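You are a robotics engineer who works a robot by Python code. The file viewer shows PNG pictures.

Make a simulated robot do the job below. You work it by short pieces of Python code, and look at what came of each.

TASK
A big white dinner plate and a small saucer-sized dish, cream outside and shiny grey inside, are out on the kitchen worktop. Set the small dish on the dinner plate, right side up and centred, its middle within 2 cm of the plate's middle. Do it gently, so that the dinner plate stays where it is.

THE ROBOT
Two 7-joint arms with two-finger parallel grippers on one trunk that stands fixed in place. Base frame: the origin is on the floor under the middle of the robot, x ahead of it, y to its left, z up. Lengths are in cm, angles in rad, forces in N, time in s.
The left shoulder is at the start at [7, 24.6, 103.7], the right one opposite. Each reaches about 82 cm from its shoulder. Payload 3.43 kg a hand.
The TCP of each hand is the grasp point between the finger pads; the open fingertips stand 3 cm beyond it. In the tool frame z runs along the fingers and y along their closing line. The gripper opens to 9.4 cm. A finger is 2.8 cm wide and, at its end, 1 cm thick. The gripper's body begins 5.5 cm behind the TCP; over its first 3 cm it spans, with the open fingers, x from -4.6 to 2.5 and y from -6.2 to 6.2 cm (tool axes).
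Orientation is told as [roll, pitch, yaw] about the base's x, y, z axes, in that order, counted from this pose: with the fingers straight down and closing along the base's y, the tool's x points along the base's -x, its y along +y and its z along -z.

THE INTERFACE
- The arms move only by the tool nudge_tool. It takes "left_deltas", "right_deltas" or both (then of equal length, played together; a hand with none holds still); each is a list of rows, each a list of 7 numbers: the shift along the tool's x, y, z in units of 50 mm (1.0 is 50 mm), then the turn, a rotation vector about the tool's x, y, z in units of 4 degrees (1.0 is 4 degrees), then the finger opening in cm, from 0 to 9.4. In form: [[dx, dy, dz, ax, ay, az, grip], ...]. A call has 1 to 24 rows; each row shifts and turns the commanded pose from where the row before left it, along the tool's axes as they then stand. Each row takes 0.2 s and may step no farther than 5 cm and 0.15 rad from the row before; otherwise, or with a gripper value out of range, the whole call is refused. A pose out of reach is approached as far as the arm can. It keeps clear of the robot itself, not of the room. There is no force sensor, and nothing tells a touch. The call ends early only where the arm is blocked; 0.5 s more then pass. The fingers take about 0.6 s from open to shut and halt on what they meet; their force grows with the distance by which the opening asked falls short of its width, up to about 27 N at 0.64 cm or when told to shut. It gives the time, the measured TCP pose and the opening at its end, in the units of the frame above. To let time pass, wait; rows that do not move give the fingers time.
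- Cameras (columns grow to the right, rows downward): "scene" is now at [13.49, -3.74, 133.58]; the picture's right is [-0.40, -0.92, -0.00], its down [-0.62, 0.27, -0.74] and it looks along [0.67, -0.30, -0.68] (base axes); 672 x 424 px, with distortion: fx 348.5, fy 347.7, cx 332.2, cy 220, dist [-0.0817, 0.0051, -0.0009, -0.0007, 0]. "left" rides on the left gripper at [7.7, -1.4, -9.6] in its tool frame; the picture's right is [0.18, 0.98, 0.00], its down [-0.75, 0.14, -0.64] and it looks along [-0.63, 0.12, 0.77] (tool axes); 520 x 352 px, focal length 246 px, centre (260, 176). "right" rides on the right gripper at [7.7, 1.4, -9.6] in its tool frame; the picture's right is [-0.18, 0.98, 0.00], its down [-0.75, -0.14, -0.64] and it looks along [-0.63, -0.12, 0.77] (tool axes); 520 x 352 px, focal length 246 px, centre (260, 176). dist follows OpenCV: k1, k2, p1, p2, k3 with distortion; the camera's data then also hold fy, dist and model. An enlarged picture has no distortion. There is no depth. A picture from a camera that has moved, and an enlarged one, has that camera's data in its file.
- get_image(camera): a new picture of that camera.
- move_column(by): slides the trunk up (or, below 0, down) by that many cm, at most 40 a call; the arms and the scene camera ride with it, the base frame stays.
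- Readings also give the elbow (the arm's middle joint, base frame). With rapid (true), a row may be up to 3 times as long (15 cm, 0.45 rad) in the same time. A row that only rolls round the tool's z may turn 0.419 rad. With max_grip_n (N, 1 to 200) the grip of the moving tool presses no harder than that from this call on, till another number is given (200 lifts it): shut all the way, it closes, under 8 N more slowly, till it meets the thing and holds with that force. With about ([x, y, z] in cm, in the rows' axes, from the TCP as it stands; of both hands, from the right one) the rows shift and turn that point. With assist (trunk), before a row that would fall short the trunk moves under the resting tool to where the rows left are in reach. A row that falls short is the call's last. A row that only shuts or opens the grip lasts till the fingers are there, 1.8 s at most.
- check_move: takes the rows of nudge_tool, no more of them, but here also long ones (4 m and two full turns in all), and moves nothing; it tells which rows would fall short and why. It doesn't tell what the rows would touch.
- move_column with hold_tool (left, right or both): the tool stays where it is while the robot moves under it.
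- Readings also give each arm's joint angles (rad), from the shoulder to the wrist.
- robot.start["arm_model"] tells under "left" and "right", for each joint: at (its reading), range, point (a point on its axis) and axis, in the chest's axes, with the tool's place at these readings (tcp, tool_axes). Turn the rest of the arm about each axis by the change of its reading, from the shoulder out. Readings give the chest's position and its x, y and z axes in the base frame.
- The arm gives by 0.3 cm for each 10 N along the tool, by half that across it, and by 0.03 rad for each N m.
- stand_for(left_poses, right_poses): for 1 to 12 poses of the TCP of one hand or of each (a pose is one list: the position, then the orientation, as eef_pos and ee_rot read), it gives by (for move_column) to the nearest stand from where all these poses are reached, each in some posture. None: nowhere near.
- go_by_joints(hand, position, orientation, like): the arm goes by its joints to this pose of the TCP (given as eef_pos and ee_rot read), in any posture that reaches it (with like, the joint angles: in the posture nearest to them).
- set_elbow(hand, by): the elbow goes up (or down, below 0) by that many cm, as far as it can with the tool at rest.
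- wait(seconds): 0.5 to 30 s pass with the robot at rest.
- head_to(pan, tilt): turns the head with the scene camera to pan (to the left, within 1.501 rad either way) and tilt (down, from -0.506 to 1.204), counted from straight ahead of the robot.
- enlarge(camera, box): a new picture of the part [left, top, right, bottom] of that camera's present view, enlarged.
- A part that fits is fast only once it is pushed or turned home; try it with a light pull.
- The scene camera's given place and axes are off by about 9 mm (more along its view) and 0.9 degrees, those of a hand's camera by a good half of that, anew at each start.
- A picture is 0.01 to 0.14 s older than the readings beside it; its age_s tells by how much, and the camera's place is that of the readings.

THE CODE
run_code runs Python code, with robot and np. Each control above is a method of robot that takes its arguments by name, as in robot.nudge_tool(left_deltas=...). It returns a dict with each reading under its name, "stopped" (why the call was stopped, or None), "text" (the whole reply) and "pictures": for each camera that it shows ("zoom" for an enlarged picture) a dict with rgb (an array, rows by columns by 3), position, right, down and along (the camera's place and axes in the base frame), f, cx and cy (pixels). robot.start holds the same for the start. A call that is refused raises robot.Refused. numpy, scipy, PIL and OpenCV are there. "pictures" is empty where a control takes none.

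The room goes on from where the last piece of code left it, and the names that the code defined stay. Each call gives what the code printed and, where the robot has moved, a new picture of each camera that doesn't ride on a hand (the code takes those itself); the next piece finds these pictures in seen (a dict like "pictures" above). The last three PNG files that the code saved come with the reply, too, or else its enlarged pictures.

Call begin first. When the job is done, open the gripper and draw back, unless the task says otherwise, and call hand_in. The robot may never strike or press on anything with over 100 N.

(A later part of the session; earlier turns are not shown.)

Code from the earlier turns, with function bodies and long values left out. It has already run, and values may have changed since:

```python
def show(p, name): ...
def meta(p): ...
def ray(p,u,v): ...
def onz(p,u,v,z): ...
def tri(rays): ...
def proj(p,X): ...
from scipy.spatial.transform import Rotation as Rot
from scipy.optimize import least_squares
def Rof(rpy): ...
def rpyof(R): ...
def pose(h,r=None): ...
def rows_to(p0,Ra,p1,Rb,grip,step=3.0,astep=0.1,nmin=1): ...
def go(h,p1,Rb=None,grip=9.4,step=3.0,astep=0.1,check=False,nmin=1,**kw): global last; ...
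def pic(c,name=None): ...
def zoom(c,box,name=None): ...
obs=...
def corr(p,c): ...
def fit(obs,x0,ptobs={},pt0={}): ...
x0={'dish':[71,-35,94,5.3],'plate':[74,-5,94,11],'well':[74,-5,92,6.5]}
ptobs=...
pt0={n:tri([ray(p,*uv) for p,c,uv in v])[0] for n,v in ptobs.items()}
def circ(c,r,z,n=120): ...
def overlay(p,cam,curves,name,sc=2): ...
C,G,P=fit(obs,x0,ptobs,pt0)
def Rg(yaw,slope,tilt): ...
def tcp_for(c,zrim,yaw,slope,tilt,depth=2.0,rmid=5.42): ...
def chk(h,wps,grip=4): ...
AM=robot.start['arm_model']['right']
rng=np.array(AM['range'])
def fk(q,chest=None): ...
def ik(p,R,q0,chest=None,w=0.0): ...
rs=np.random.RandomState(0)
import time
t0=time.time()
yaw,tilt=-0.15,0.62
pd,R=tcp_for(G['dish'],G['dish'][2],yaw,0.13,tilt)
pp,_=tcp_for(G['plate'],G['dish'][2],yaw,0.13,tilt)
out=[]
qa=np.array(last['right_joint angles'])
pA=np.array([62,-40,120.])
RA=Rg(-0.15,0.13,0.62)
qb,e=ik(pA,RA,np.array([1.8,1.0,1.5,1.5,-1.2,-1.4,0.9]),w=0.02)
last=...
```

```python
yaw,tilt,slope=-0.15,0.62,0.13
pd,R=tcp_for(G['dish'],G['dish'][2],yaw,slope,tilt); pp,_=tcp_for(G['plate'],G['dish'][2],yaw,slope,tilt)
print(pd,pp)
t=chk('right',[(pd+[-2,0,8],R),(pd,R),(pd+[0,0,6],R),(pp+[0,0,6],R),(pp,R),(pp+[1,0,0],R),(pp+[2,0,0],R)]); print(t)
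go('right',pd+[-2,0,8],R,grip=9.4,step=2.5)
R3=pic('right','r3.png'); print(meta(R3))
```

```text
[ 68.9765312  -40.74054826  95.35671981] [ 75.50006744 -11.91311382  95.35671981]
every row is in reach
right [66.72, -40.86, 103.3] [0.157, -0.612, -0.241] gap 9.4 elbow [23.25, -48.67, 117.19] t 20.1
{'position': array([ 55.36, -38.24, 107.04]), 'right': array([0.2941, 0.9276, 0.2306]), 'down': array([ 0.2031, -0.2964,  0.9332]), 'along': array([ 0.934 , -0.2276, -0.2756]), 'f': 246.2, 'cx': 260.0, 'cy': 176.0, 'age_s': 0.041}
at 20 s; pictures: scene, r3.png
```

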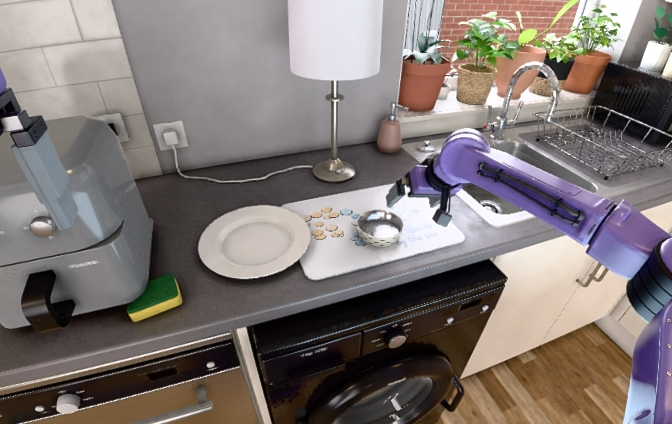

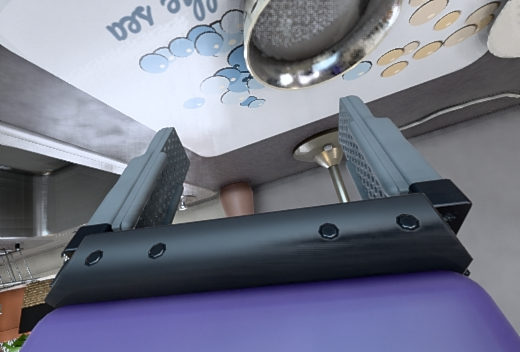

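```python
go('right',pd+[-3,0.5,4],R,grip=9.4,step=1.5)
R4=pic('right'); 
g=G['dish']; zm=91.1
cur=[circ(g,g[3],g[2]),circ(g,5.35,g[2]-2),circ(g,4.7,zm+0.3)]
overlay(R4,'right',cur,'o1.png')
ZR4=zoom('right',[200,0,420,149]); overlay(ZR4,'right',cur,'o2.png'); print(meta(ZR4))
```

```text
right [65.95, -40.2, 99.38] [0.154, -0.611, -0.242] gap 9.4 elbow [22.33, -48.99, 116.07] t 21.2
{'position': array([ 54.46, -37.57, 102.96]), 'right': array([0.2959, 0.9276, 0.228 ]), 'down': array([ 0.2008, -0.2938,  0.9345]), 'along': array([ 0.9339, -0.2308, -0.2731]), 'f': 581.6, 'cx': 141.9, 'cy': 415.8, 'age_s': 0.037}
at 21 s; pictures: scene, o1.png, o2.png
```

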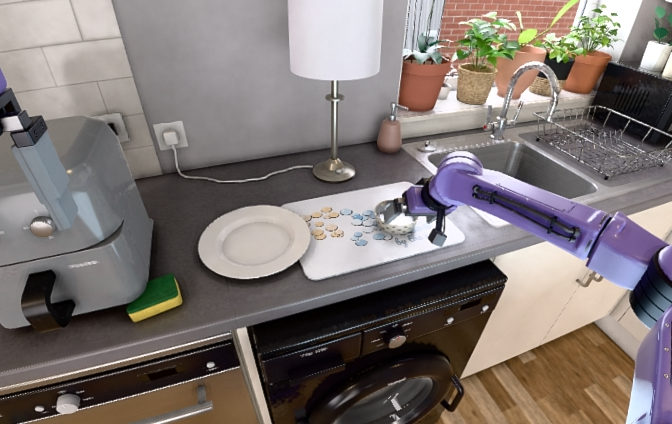

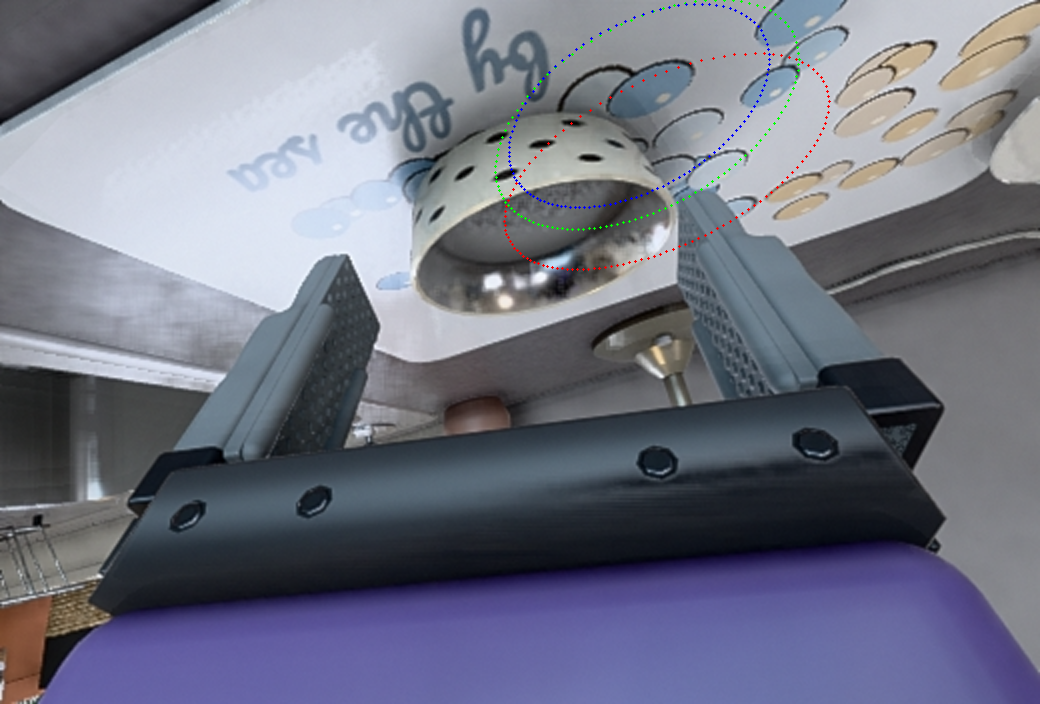

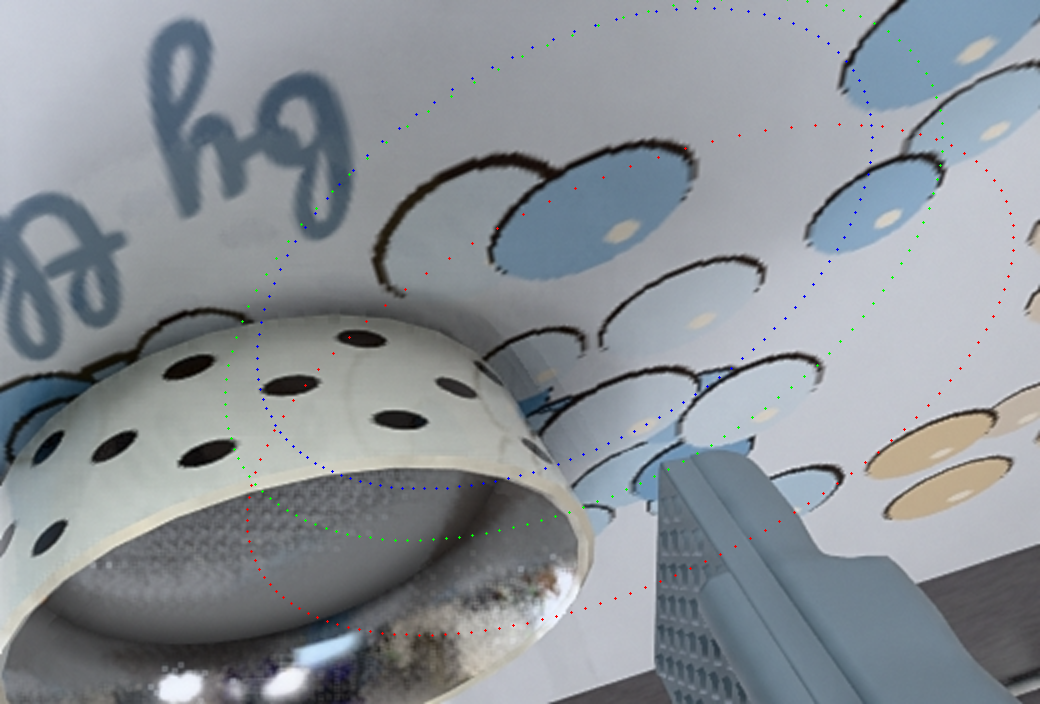

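```python
overlay(R3,'right',cur+[np.array([P[k] for k in P])],'o1.png')
print('mat points in R4', proj(corr(R4,C['right']),np.array([P[k] for k in P])).round(0)*2)
ZR4b=zoom('right',[190,40,360,170],'zr4b.png')
go('right',[63,-40,110],Rg(-0.15,0.13,0.35),grip=9.4,step=2)
R5=pic('right','r5.png')
```

```text
mat points in R4 [[812.   8.]
 [818.  46.]
 [724. 214.]
 [396. 284.]
 [986.  62.]
 [908. 126.]]
right [62.99, -40.06, 110.04] [0.141, -0.354, -0.195] gap 9.4 elbow [23.76, -47.55, 120.37] t 23.2
at 23 s; pictures: scene, o1.png, zr4b.png, r5.png
```

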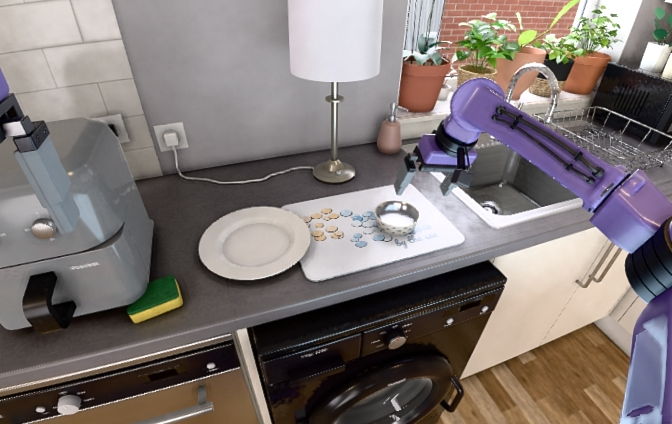

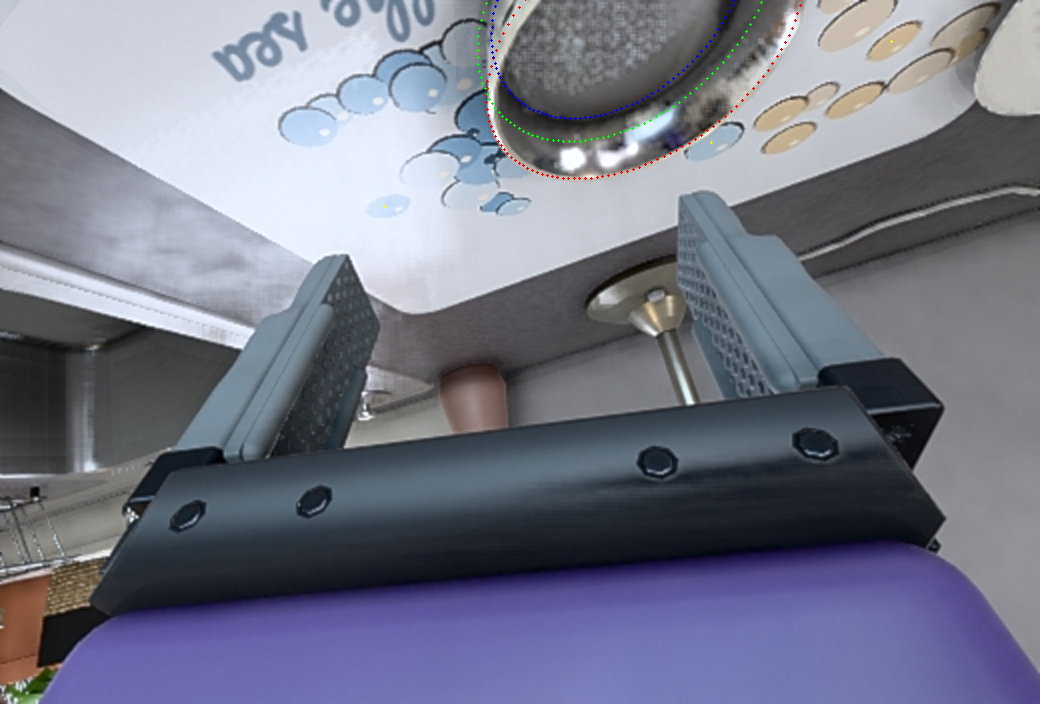

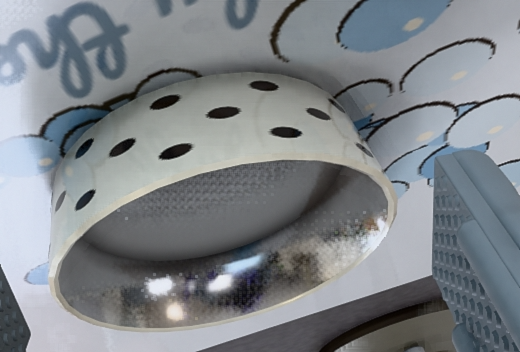

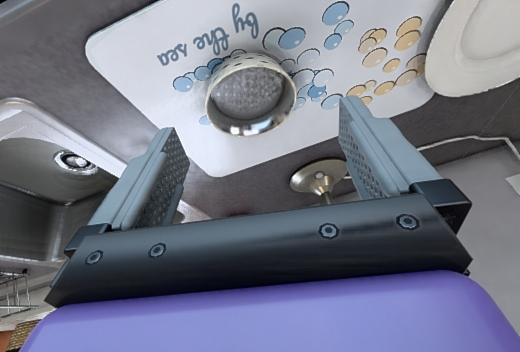

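```python
ZR5=zoom('right',[185,40,320,150],'zr5.png')
last=robot.wait(seconds=2)
ZR5b=zoom('right',[185,40,320,150]); print('diff',np.abs(ZR5['rgb'].astype(int)-ZR5b['rgb']).mean())
ZS5=zoom('scene',[355,185,445,250],'zs5.png')
```

```text
diff 13.81210118006993
at 25 s; pictures: scene, zr5.png, zs5.png
```

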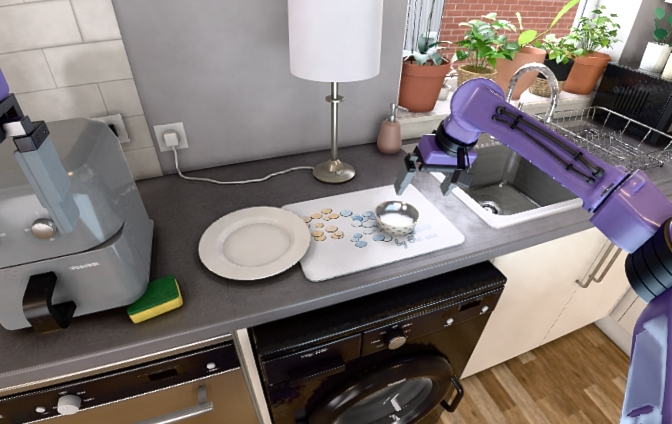

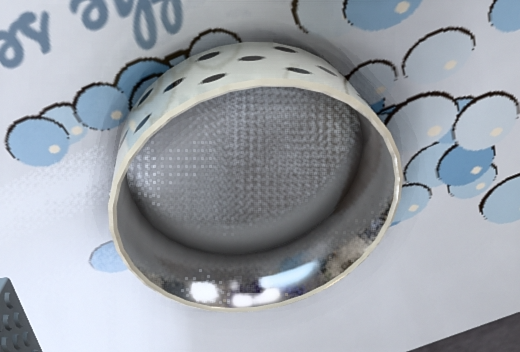

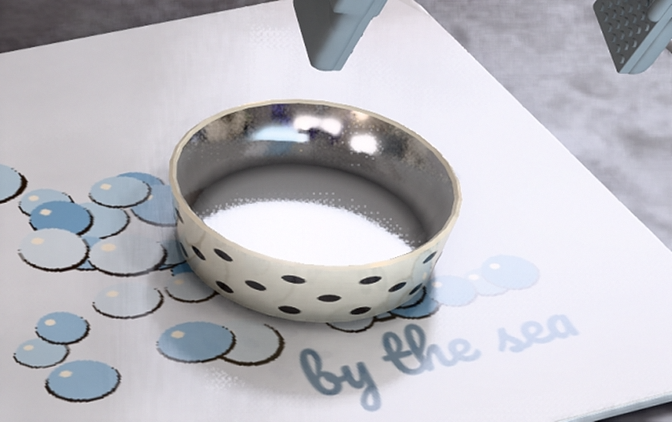

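```python
obs['dish2']=[(ZR5,'right',[(113,215),(125,168),(160,122),(215,92),(280,83),(340,97),(383,133),(398,180),(385,225),(345,272),(290,300),(230,309),(175,297),(128,262)]),
(ZR4b,'right',[(53,275),(68,240),(115,200),(180,172),(250,159),(320,160),(372,178),(393,208),(380,245),(330,283),(260,312),(180,327),(110,325),(65,303)]),
(ZS5,'scene',[(173,172),(190,135),(240,108),(300,101),(370,112),(430,145),(458,190),(445,228),(400,255),(330,266),(260,255),(200,222)])]
x0['dish2']=[75,-41,94,5.47]
ptobs['b4']+= [(R3,'right',(194,103))]
ptobs['b3']+= [(R3,'right',(357,70.5))]
ptobs['b1']+= [(R5,'right',(336,13)),(ZS5,'scene',(83,381))]
ptobs['b5']=[(R5,'right',(291.5,38)),(ZS5,'scene',(196,342)),(ZR4,'right',(297,105))]; pt0['b5']=np.array([69,-36,91.])
ptobs['b6']=[(ZR5,'right',(38,140)),(ZS5,'scene',(510,274)),(R3,'right',(154,62.5))]; pt0['b6']=np.array([69,-47,91.])
C,G,P=fit(obs,x0,ptobs,pt0)
g=G['dish2']; zm=91.1
cur=[circ(g,g[3],g[2]),circ(g,5.35,g[2]-2),circ(g,4.7,zm+0.3),np.array(list(P.values()))]
overlay(ZR5b,'right',cur,'o1.png'); overlay(ZR4b,'right',[circ(g,5.6,g[2]),circ(g,5.48,g[2]-1),circ(g,5.35,g[2]-2),circ(g,5.1,g[2]-2.7)],'o2.png')
```

```text
rms 0.7146527109586632
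right [-0.121  0.666  0.001  0.011  0.008 -0.   ]
scene [ 0.16  -0.549 -0.967 -0.007  0.007  0.003]
left [-0.123  0.151  0.921  0.002  0.006  0.004]
dish [ 71.11 -35.46  94.38   5.47] [0.17 0.22 0.21 0.02]
plate [77.48 -6.64 92.93 12.9 ] [0.27 0.21 0.26 0.09]
well [77.45 -6.7  91.42  7.78] [0.28 0.21 0.27 0.06]
dish2 [ 74.05 -41.44  94.32   5.43] [0.16 0.22 0.2  0.03]
b1 [ 69.03 -29.79  91.59] [0.2  0.22 0.21]
b2 [ 71.03 -29.03  91.45] [0.2  0.23 0.23]
b3 [ 81.71 -30.99  91.39] [0.24 0.23 0.23]
b4 [ 75.99 -48.3   91.48] [0.26 0.28 0.23]
t1 [ 75.89 -21.3   91.61] [0.32 0.24 0.31]
t2 [ 79.1  -22.76  91.5 ] [0.37 0.26 0.33]
b5 [ 69.8  -34.71  91.39] [0.21 0.22 0.23]
b6 [ 69.68 -48.06  91.3 ] [0.3  0.28 0.37]
at 25 s; pictures: o1.png, o2.png
```

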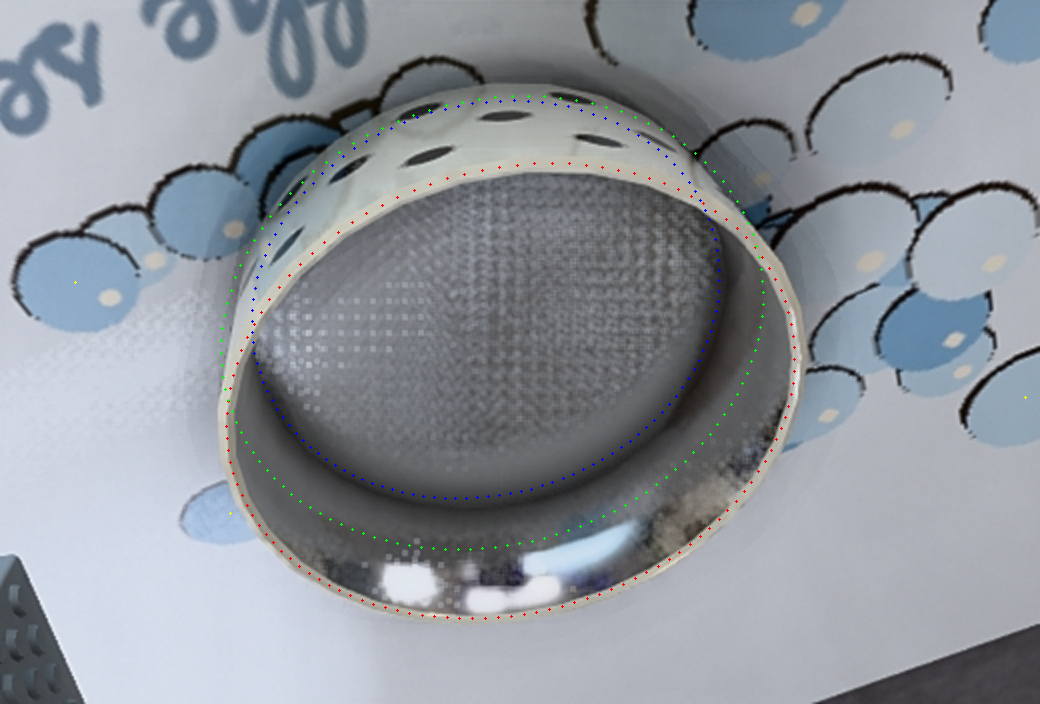

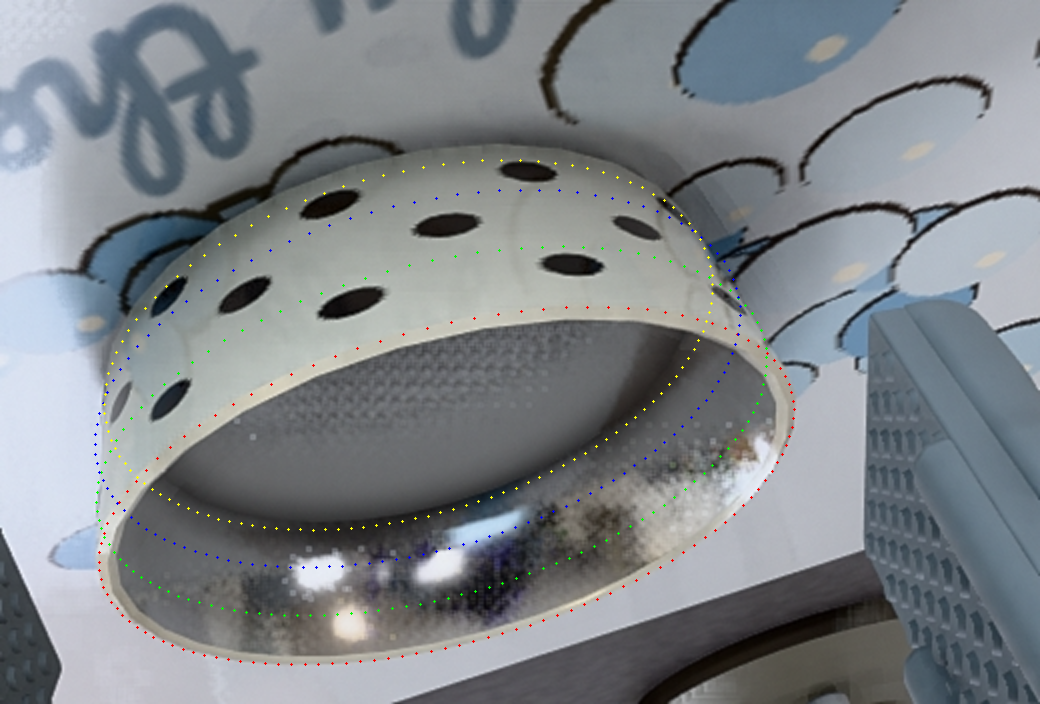

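```python
def fingers(gap,r=None):
    p,Rr=pose('right',r); out=[]
    for s in(1,-1):
        L=[np.array([x,s*gap/2,3.0]) for x in np.linspace(-1.4,1.4,15)]+[np.array([x,s*gap/2,z]) for x in(-1.4,1.4) for z in np.linspace(-2,3,20)]
        out.append(p+np.array(L)@Rr.T)
    return out
R5c=pic('right'); overlay(R5c,'right',fingers(9.4),'o1.png',sc=3)
yaw,tilt,slope=-0.15,0.62,0.17
pd,R=tcp_for(G['dish2'],G['dish2'][2],yaw,slope,tilt,rmid=5.43); pp,_=tcp_for(G['plate'],G['dish2'][2],yaw,slope,tilt,rmid=5.43)
print(pd,pp)
print(chk('right',[(pd+[0,0,5],R),(pd,R),(pd+[0,0,6],R),(pp+[0,0,6],R),(pp,R),(pp+[1,0,0],R)]))
```

```text
[ 72.31586953 -46.88233071  95.5614449 ] [ 75.74208894 -12.08122257  95.5614449 ]
every row is in reach
at 25 s; pictures: scene, o1.png
```

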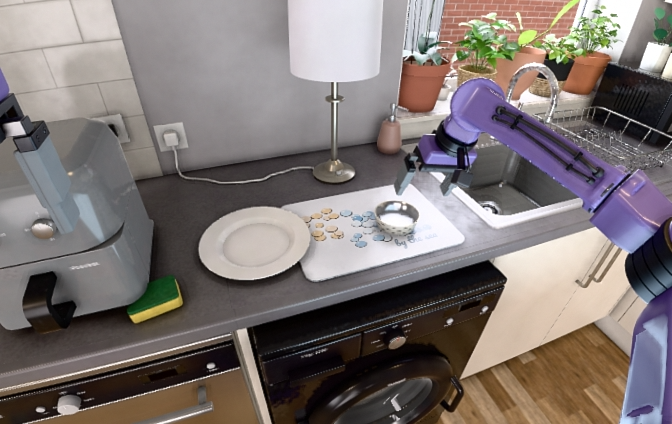

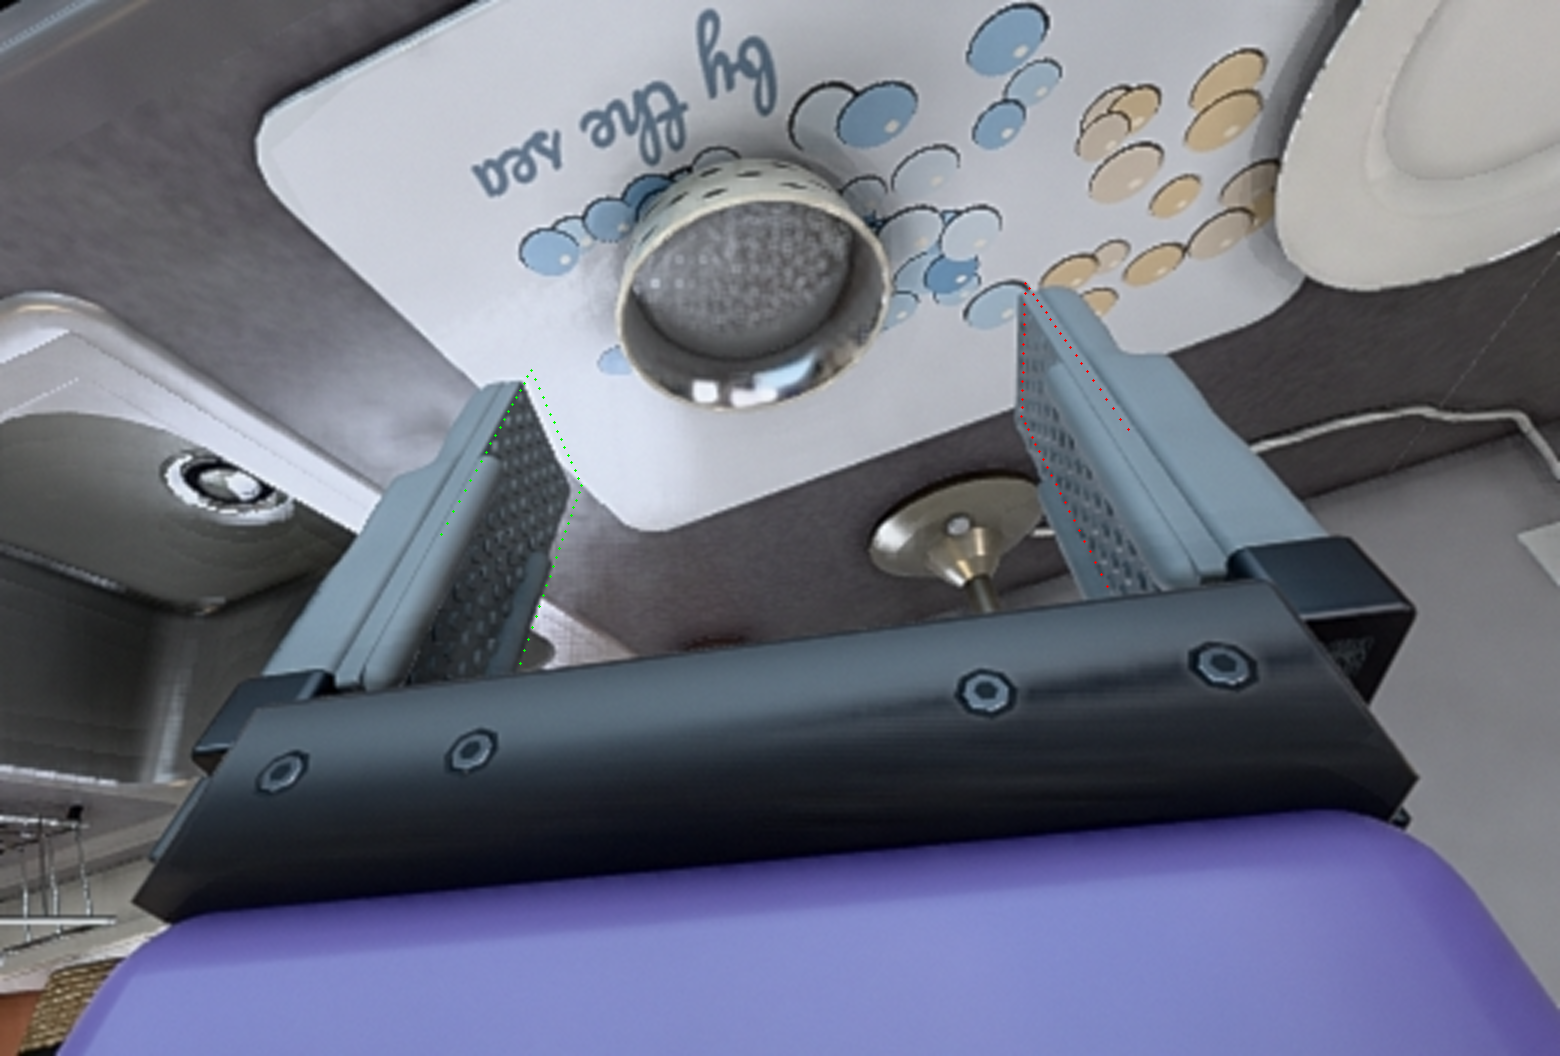

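```python
go('right',pd+[-1,-0.5,7],R,grip=4.0,step=2)
go('right',pd+[0,-0.5,4],R,grip=4.0,step=1)
R6=pic('right'); g=G['dish2']
overlay(R6,'right',[circ(g,g[3],g[2])]+fingers(last['right_finger_gap']),'o1.png',sc=2)
```

```text
right [71.3, -47.46, 102.66] [0.205, -0.607, -0.272] gap 3.98 elbow [26.71, -46.22, 116.62] t 27.1
right [72.33, -47.15, 99.36] [0.206, -0.608, -0.264] gap 3.98 elbow [27.63, -45.18, 115.17] t 28.3
at 28 s; pictures: scene, o1.png
```

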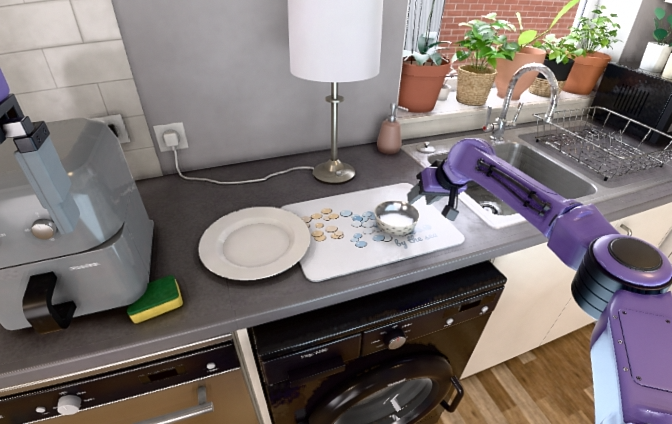

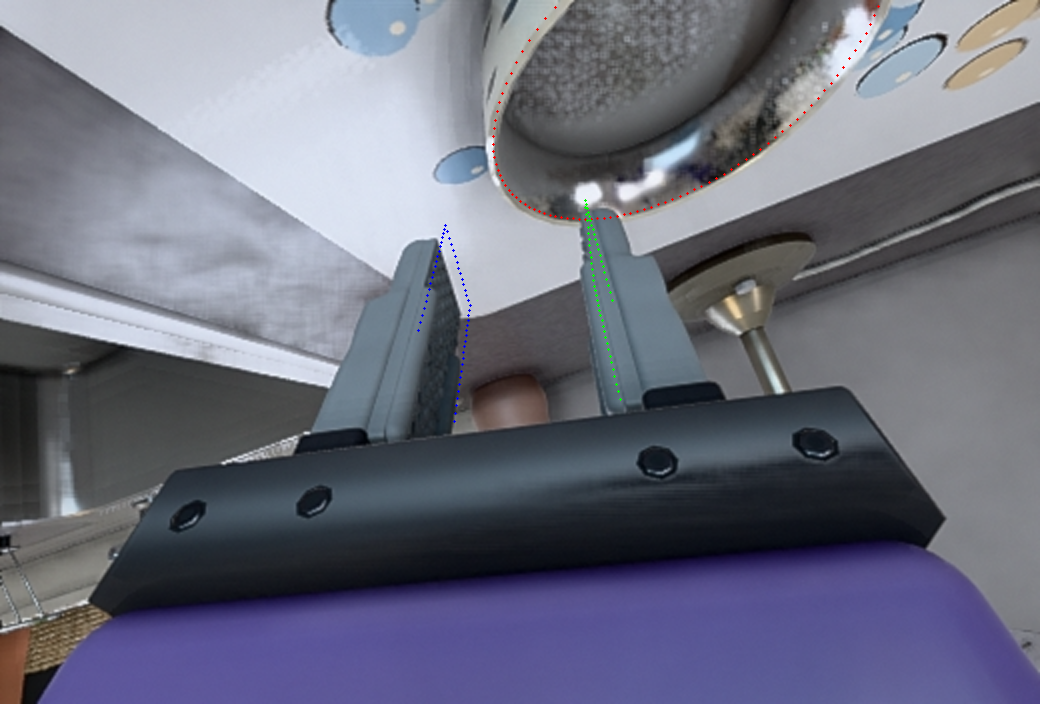

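```python
go('right',pd+[0,-0.1,1.0],R,grip=2.8,step=0.7)
go('right',pd,R,grip=2.8,step=0.4)
R7=pic('right')
overlay(R7,'right',[circ(g,g[3],g[2])]+fingers(last['right_finger_gap']),'o1.png',sc=2)
ZS7=zoom('scene',[355,175,475,255],'zs7.png'); print(pd, rpyof(R))
```

```text
right [72.39, -46.96, 96.55] [0.211, -0.608, -0.267] gap 2.74 elbow [27.58, -45.13, 113.38] t 29.7
right [72.33, -46.93, 95.65] [0.21, -0.607, -0.274] gap 2.74 elbow [27.76, -45.27, 113.36] t 30.6
[ 72.31586953 -46.88233071  95.5614449 ] [ 0.20786562 -0.60974619 -0.27019857]
at 31 s; pictures: scene, o1.png, zs7.png
```

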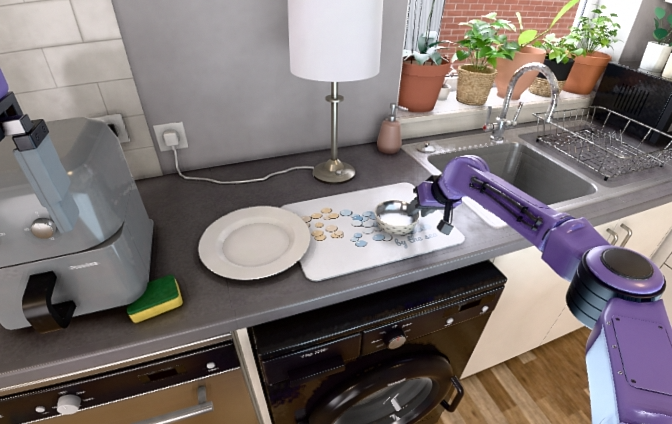

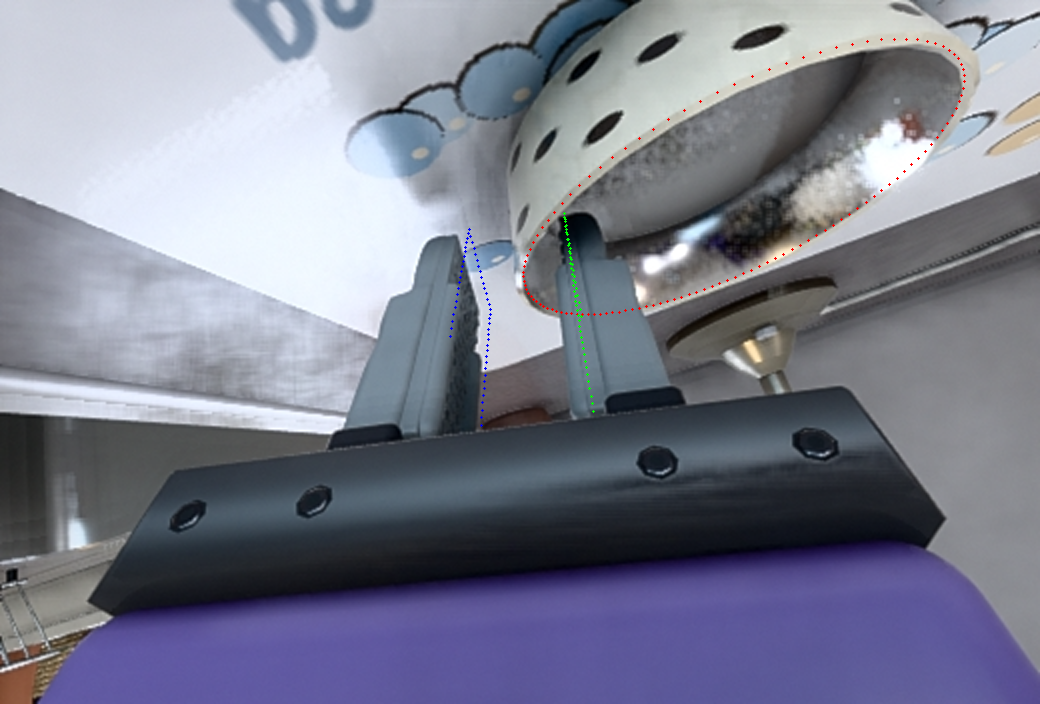

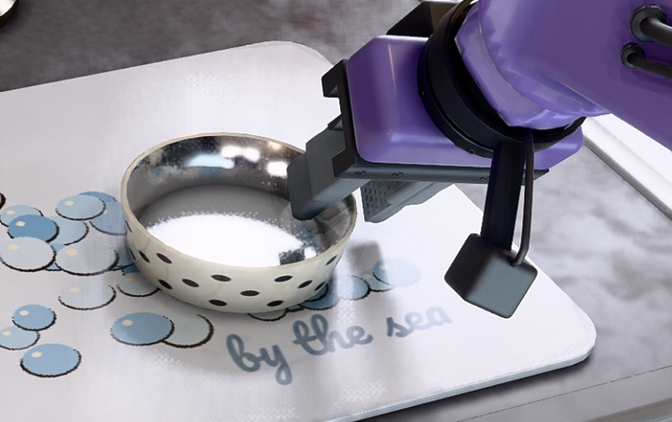

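```python
rows=[[0,0,0,0,0,0,gq] for gq in (2.2,1.6,1.1,0.6,0.0,0.0,0.0)]
last=robot.nudge_tool(right_deltas=rows); print(last['right_eef_pos'],last['right_ee_rot'],last['right_finger_gap'],last['stopped'])
R8=pic('right'); grasp_r=last
overlay(R8,'right',[circ(g,g[3],g[2])],'o1.png',sc=2)
ZS8=zoom('scene',[355,175,475,255],'zs8.png')
```

```text
[72.36, -46.96, 95.6] [0.21, -0.607, -0.274] 0.66 None
at 37 s; pictures: scene, o1.png, zs8.png
```

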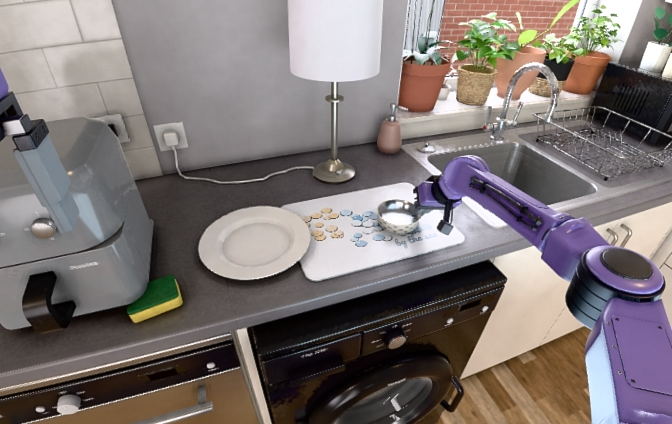

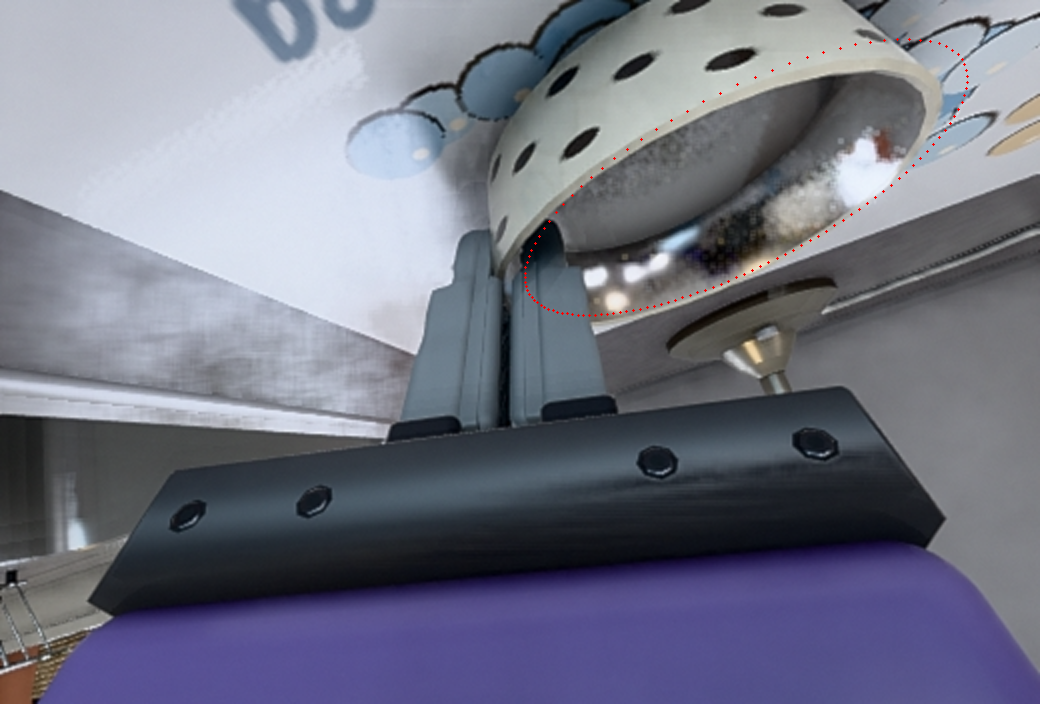

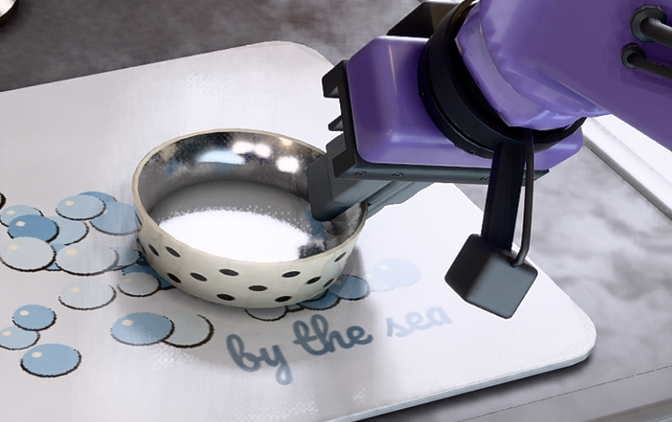

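```python
p,Rr=pose('right')
go('right',p+[0,0,1.5],Rr,grip=0,step=0.4)
go('right',p+[0,0,6],Rr,grip=0,step=0.9)
last=robot.wait(seconds=0.7)
R9=pic('right'); r9=last
ZR9=zoom('right',[235,0,495,176],'zr9.png')
ZS9=zoom('scene',[365,165,455,235],'zs9.png')
print(last['right_finger_gap'])
```

```text
right [72.31, -46.97, 97.01] [0.208, -0.607, -0.274] gap 0.66 elbow [27.69, -45.01, 114.51] t 38.3
right [72.24, -46.77, 101.55] [0.209, -0.61, -0.273] gap 0.66 elbow [27.6, -45.11, 115.92] t 40.0
0.66
at 41 s; pictures: scene, zr9.png, zs9.png
```

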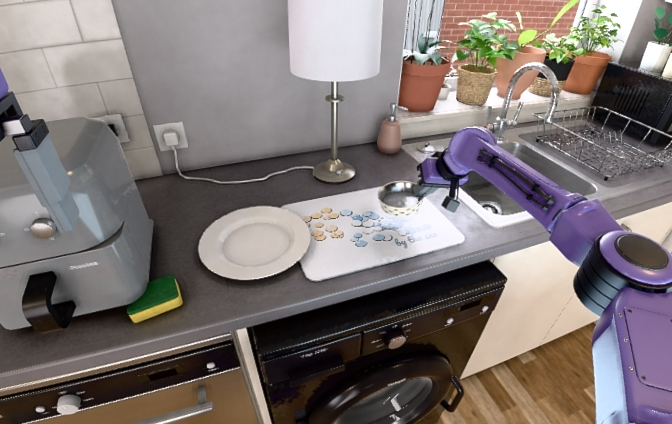

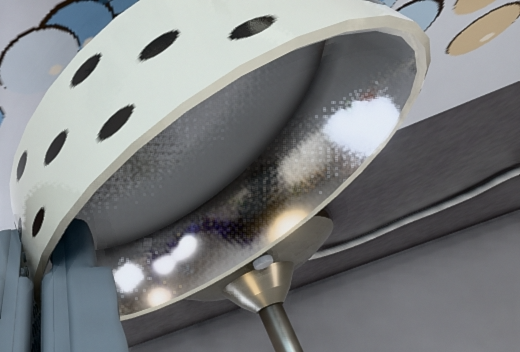

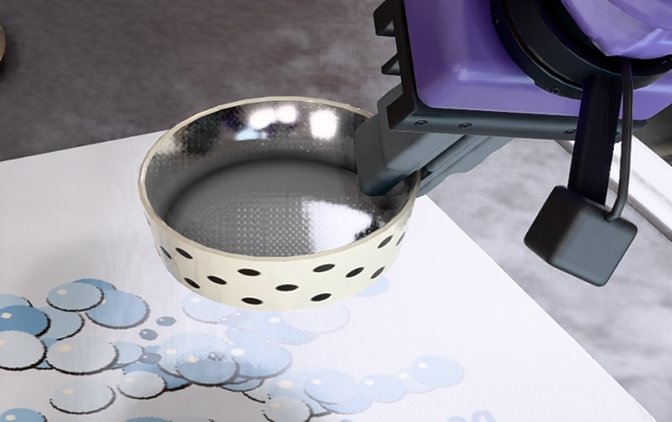

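```python
def circ3(x,r,dz=0,n=150):
    Rt=Rot.from_rotvec([x[3],x[4],0]).as_matrix(); t=np.linspace(0,2*np.pi,n)
    return x[:3]+np.c_[r*np.cos(t),r*np.sin(t),np.full(n,dz)]@Rt.T
def fit_dish(views,xi,r=5.45):
    def res(x):
        out=[];X=circ3(x,r,n=1500)
        for p,c,pts in views:
            U=proj(corr(p,C[c]),X); d=np.linalg.norm(x[:3]-p['position'])/p['f']
            for uv in pts:
                i=np.argmin(((U[:-1]-uv)**2).sum(1)); tt=U[i+1]-U[i]; tt/=np.linalg.norm(tt)
                e=np.array(uv)-U[i]; out.append((tt[0]*e[1]-tt[1]*e[0])*d)
        return np.array(out)
    s=least_squares(res,xi,diff_step=None,x_scale=[1,1,1,.1,.1]); print(s.x.round(3),'rms',np.sqrt(np.mean(s.fun**2)).round(3)); return s.x
vR=(ZR9,'right',[(50,247),(80,203),(130,158),(200,104),(270,60),(330,32),(380,23),(412,33),(424,60),(410,102),(375,155),(320,207),(260,253),(200,288),(150,311),(125,317)])
vS=(ZS9,'scene',[(142,180),(155,147),(190,120),(240,102),(290,98),(340,106),(368,116),(414,190),(400,218),(365,241),(315,255),(260,259),(205,248),(160,220)])
xi=np.array([74,-41.7,100.4,0,0.])
xa=fit_dish([vR],xi); xb=fit_dish([vS],xi); xd=fit_dish([vR,vS],xi)
overlay(ZR9,'right',[circ3(xd,5.45),circ3(xa,5.45)],'o1.png'); overlay(ZS9,'scene',[circ3(xd,5.45),circ3(xa,5.45)],'o2.png')
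```

```text
[ 7.4177e+01 -4.1946e+01  9.9912e+01 -1.6000e-01  2.1000e-02] rms 0.047
[ 74.683 -42.19   99.267  -0.137  -0.   ] rms 0.027
[ 7.4218e+01 -4.1875e+01  9.9788e+01 -1.5000e-01  2.6000e-02] rms 0.112
at 41 s; pictures: o1.png, o2.png
```

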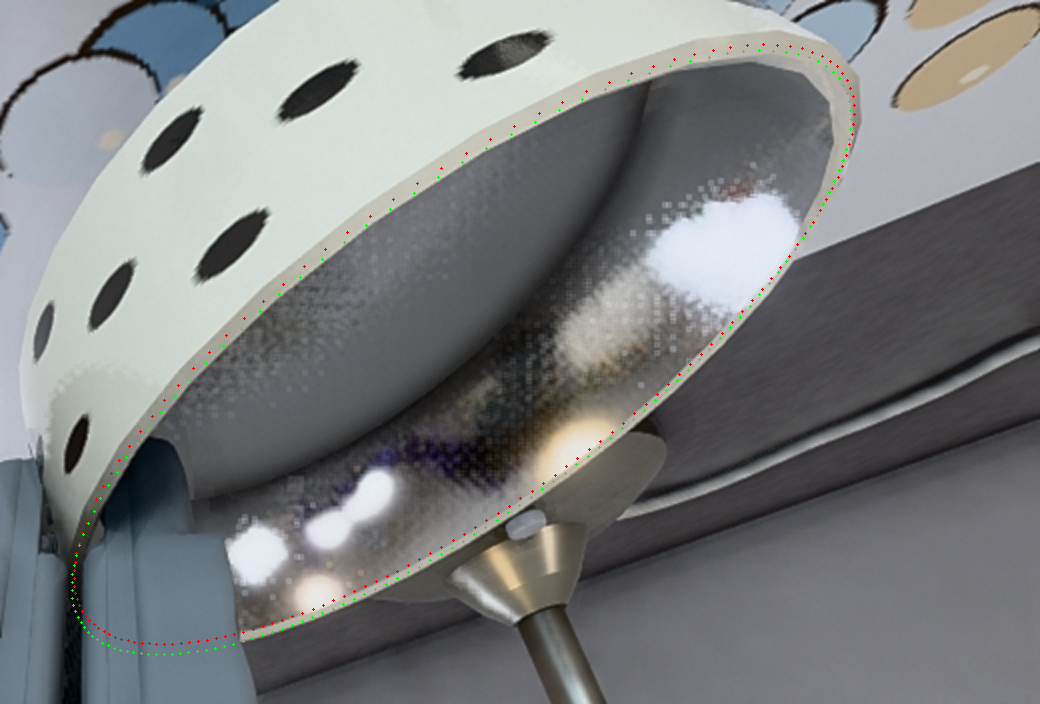

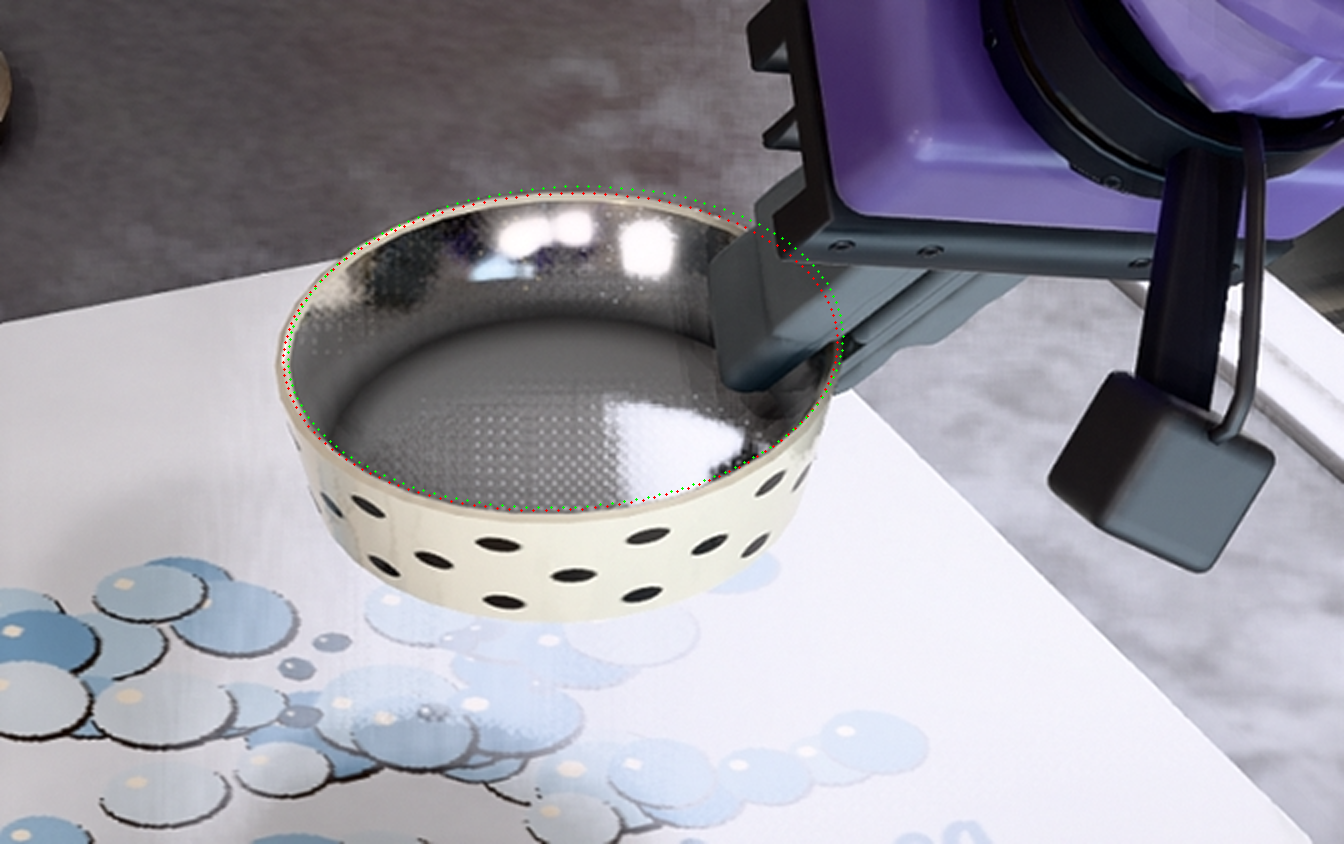

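```python
p9,R9m=pose('right',r9)
c_t=R9m.T@(xd[:3]-p9); n_t=R9m.T@Rot.from_rotvec([xd[3],xd[4],0]).apply([0,0,1.])
Rlev=Rot.from_rotvec([-xd[3],-xd[4],0]).as_matrix()@R9m
print(c_t,n_t,Rlev@n_t,rpyof(Rlev))
def tcp_at(c,Rr): return np.array(c)-Rr@c_t
pc=G['plate'][:2]
ph=tcp_at([pc[0],pc[1],100],Rlev); pl=tcp_at([pc[0],pc[1],94.3],Rlev); print(ph,pl)
p1=tcp_at([xd[0],xd[1],100.5],Rlev)
t=chk('right',[(p1,Rlev),(ph,Rlev),(pl,Rlev),(pl+[1,0,0],Rlev)],grip=0); print(t)
if t.startswith('every'):
    go('right',p1,Rlev,grip=0,step=1,astep=0.03)
    go('right',ph,Rlev,grip=0,step=1.5)
    last=robot.wait(seconds=0.7)
    R10=pic('right','r10.png')
```

```text
[0.51209856 4.74697211 2.82585003] [-0.55378762  0.31756687 -0.76972109] [-3.63505422e-17  5.00322754e-17  1.00000000e+00] [ 0.39129877 -0.58690622 -0.3759021 ]
[ 75.4521604  -11.7145348  100.95122914] [ 75.4521604  -11.7145348   95.25122914]
every row is in reach
right [72.37, -47.06, 101.47] [0.393, -0.586, -0.38] gap 0.66 elbow [27.41, -45.35, 114.86] t 42.2
right [75.22, -11.74, 100.97] [0.393, -0.587, -0.381] gap 0.66 elbow [34.73, -32.24, 117.68] t 47.6
at 48 s; pictures: scene, r10.png
```

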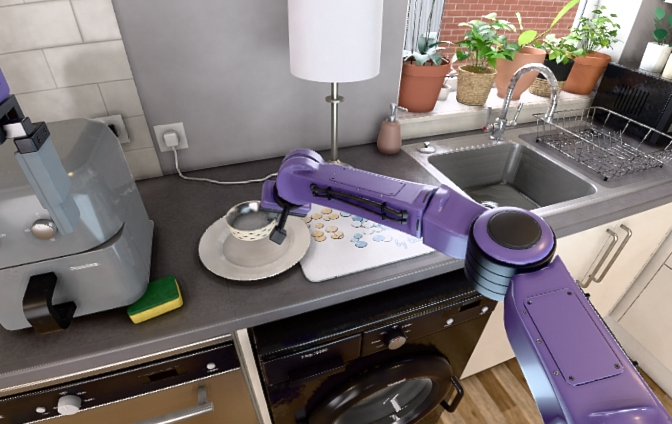

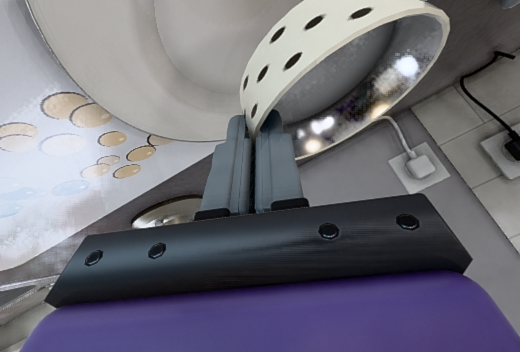

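```python
def dish_now(r=None):
    p,Rr=pose('right',r); c=p+Rr@c_t; n=Rr@n_t
    return np.r_[c,-n[1],n[0]]
def curves():
    d=dish_now()
    return [circ3(d,5.45),circ(G['plate'],G['plate'][3],G['plate'][2],300),circ(G['well'],G['well'][3],G['well'][2],200)]
print(dish_now().round(3))
overlay(R10,'right',curves(),'o1.png')
ZS10=zoom('scene',[185,185,325,290]); overlay(ZS10,'scene',curves(),'o2.png')
L10=pic('left'); overlay(L10,'left',curves(),'o3.png')
```

```text
[ 7.7245e+01 -6.6590e+00  9.9987e+01  1.0000e-03 -1.0000e-03]
at 48 s; pictures: o1.png, o2.png, o3.png
```

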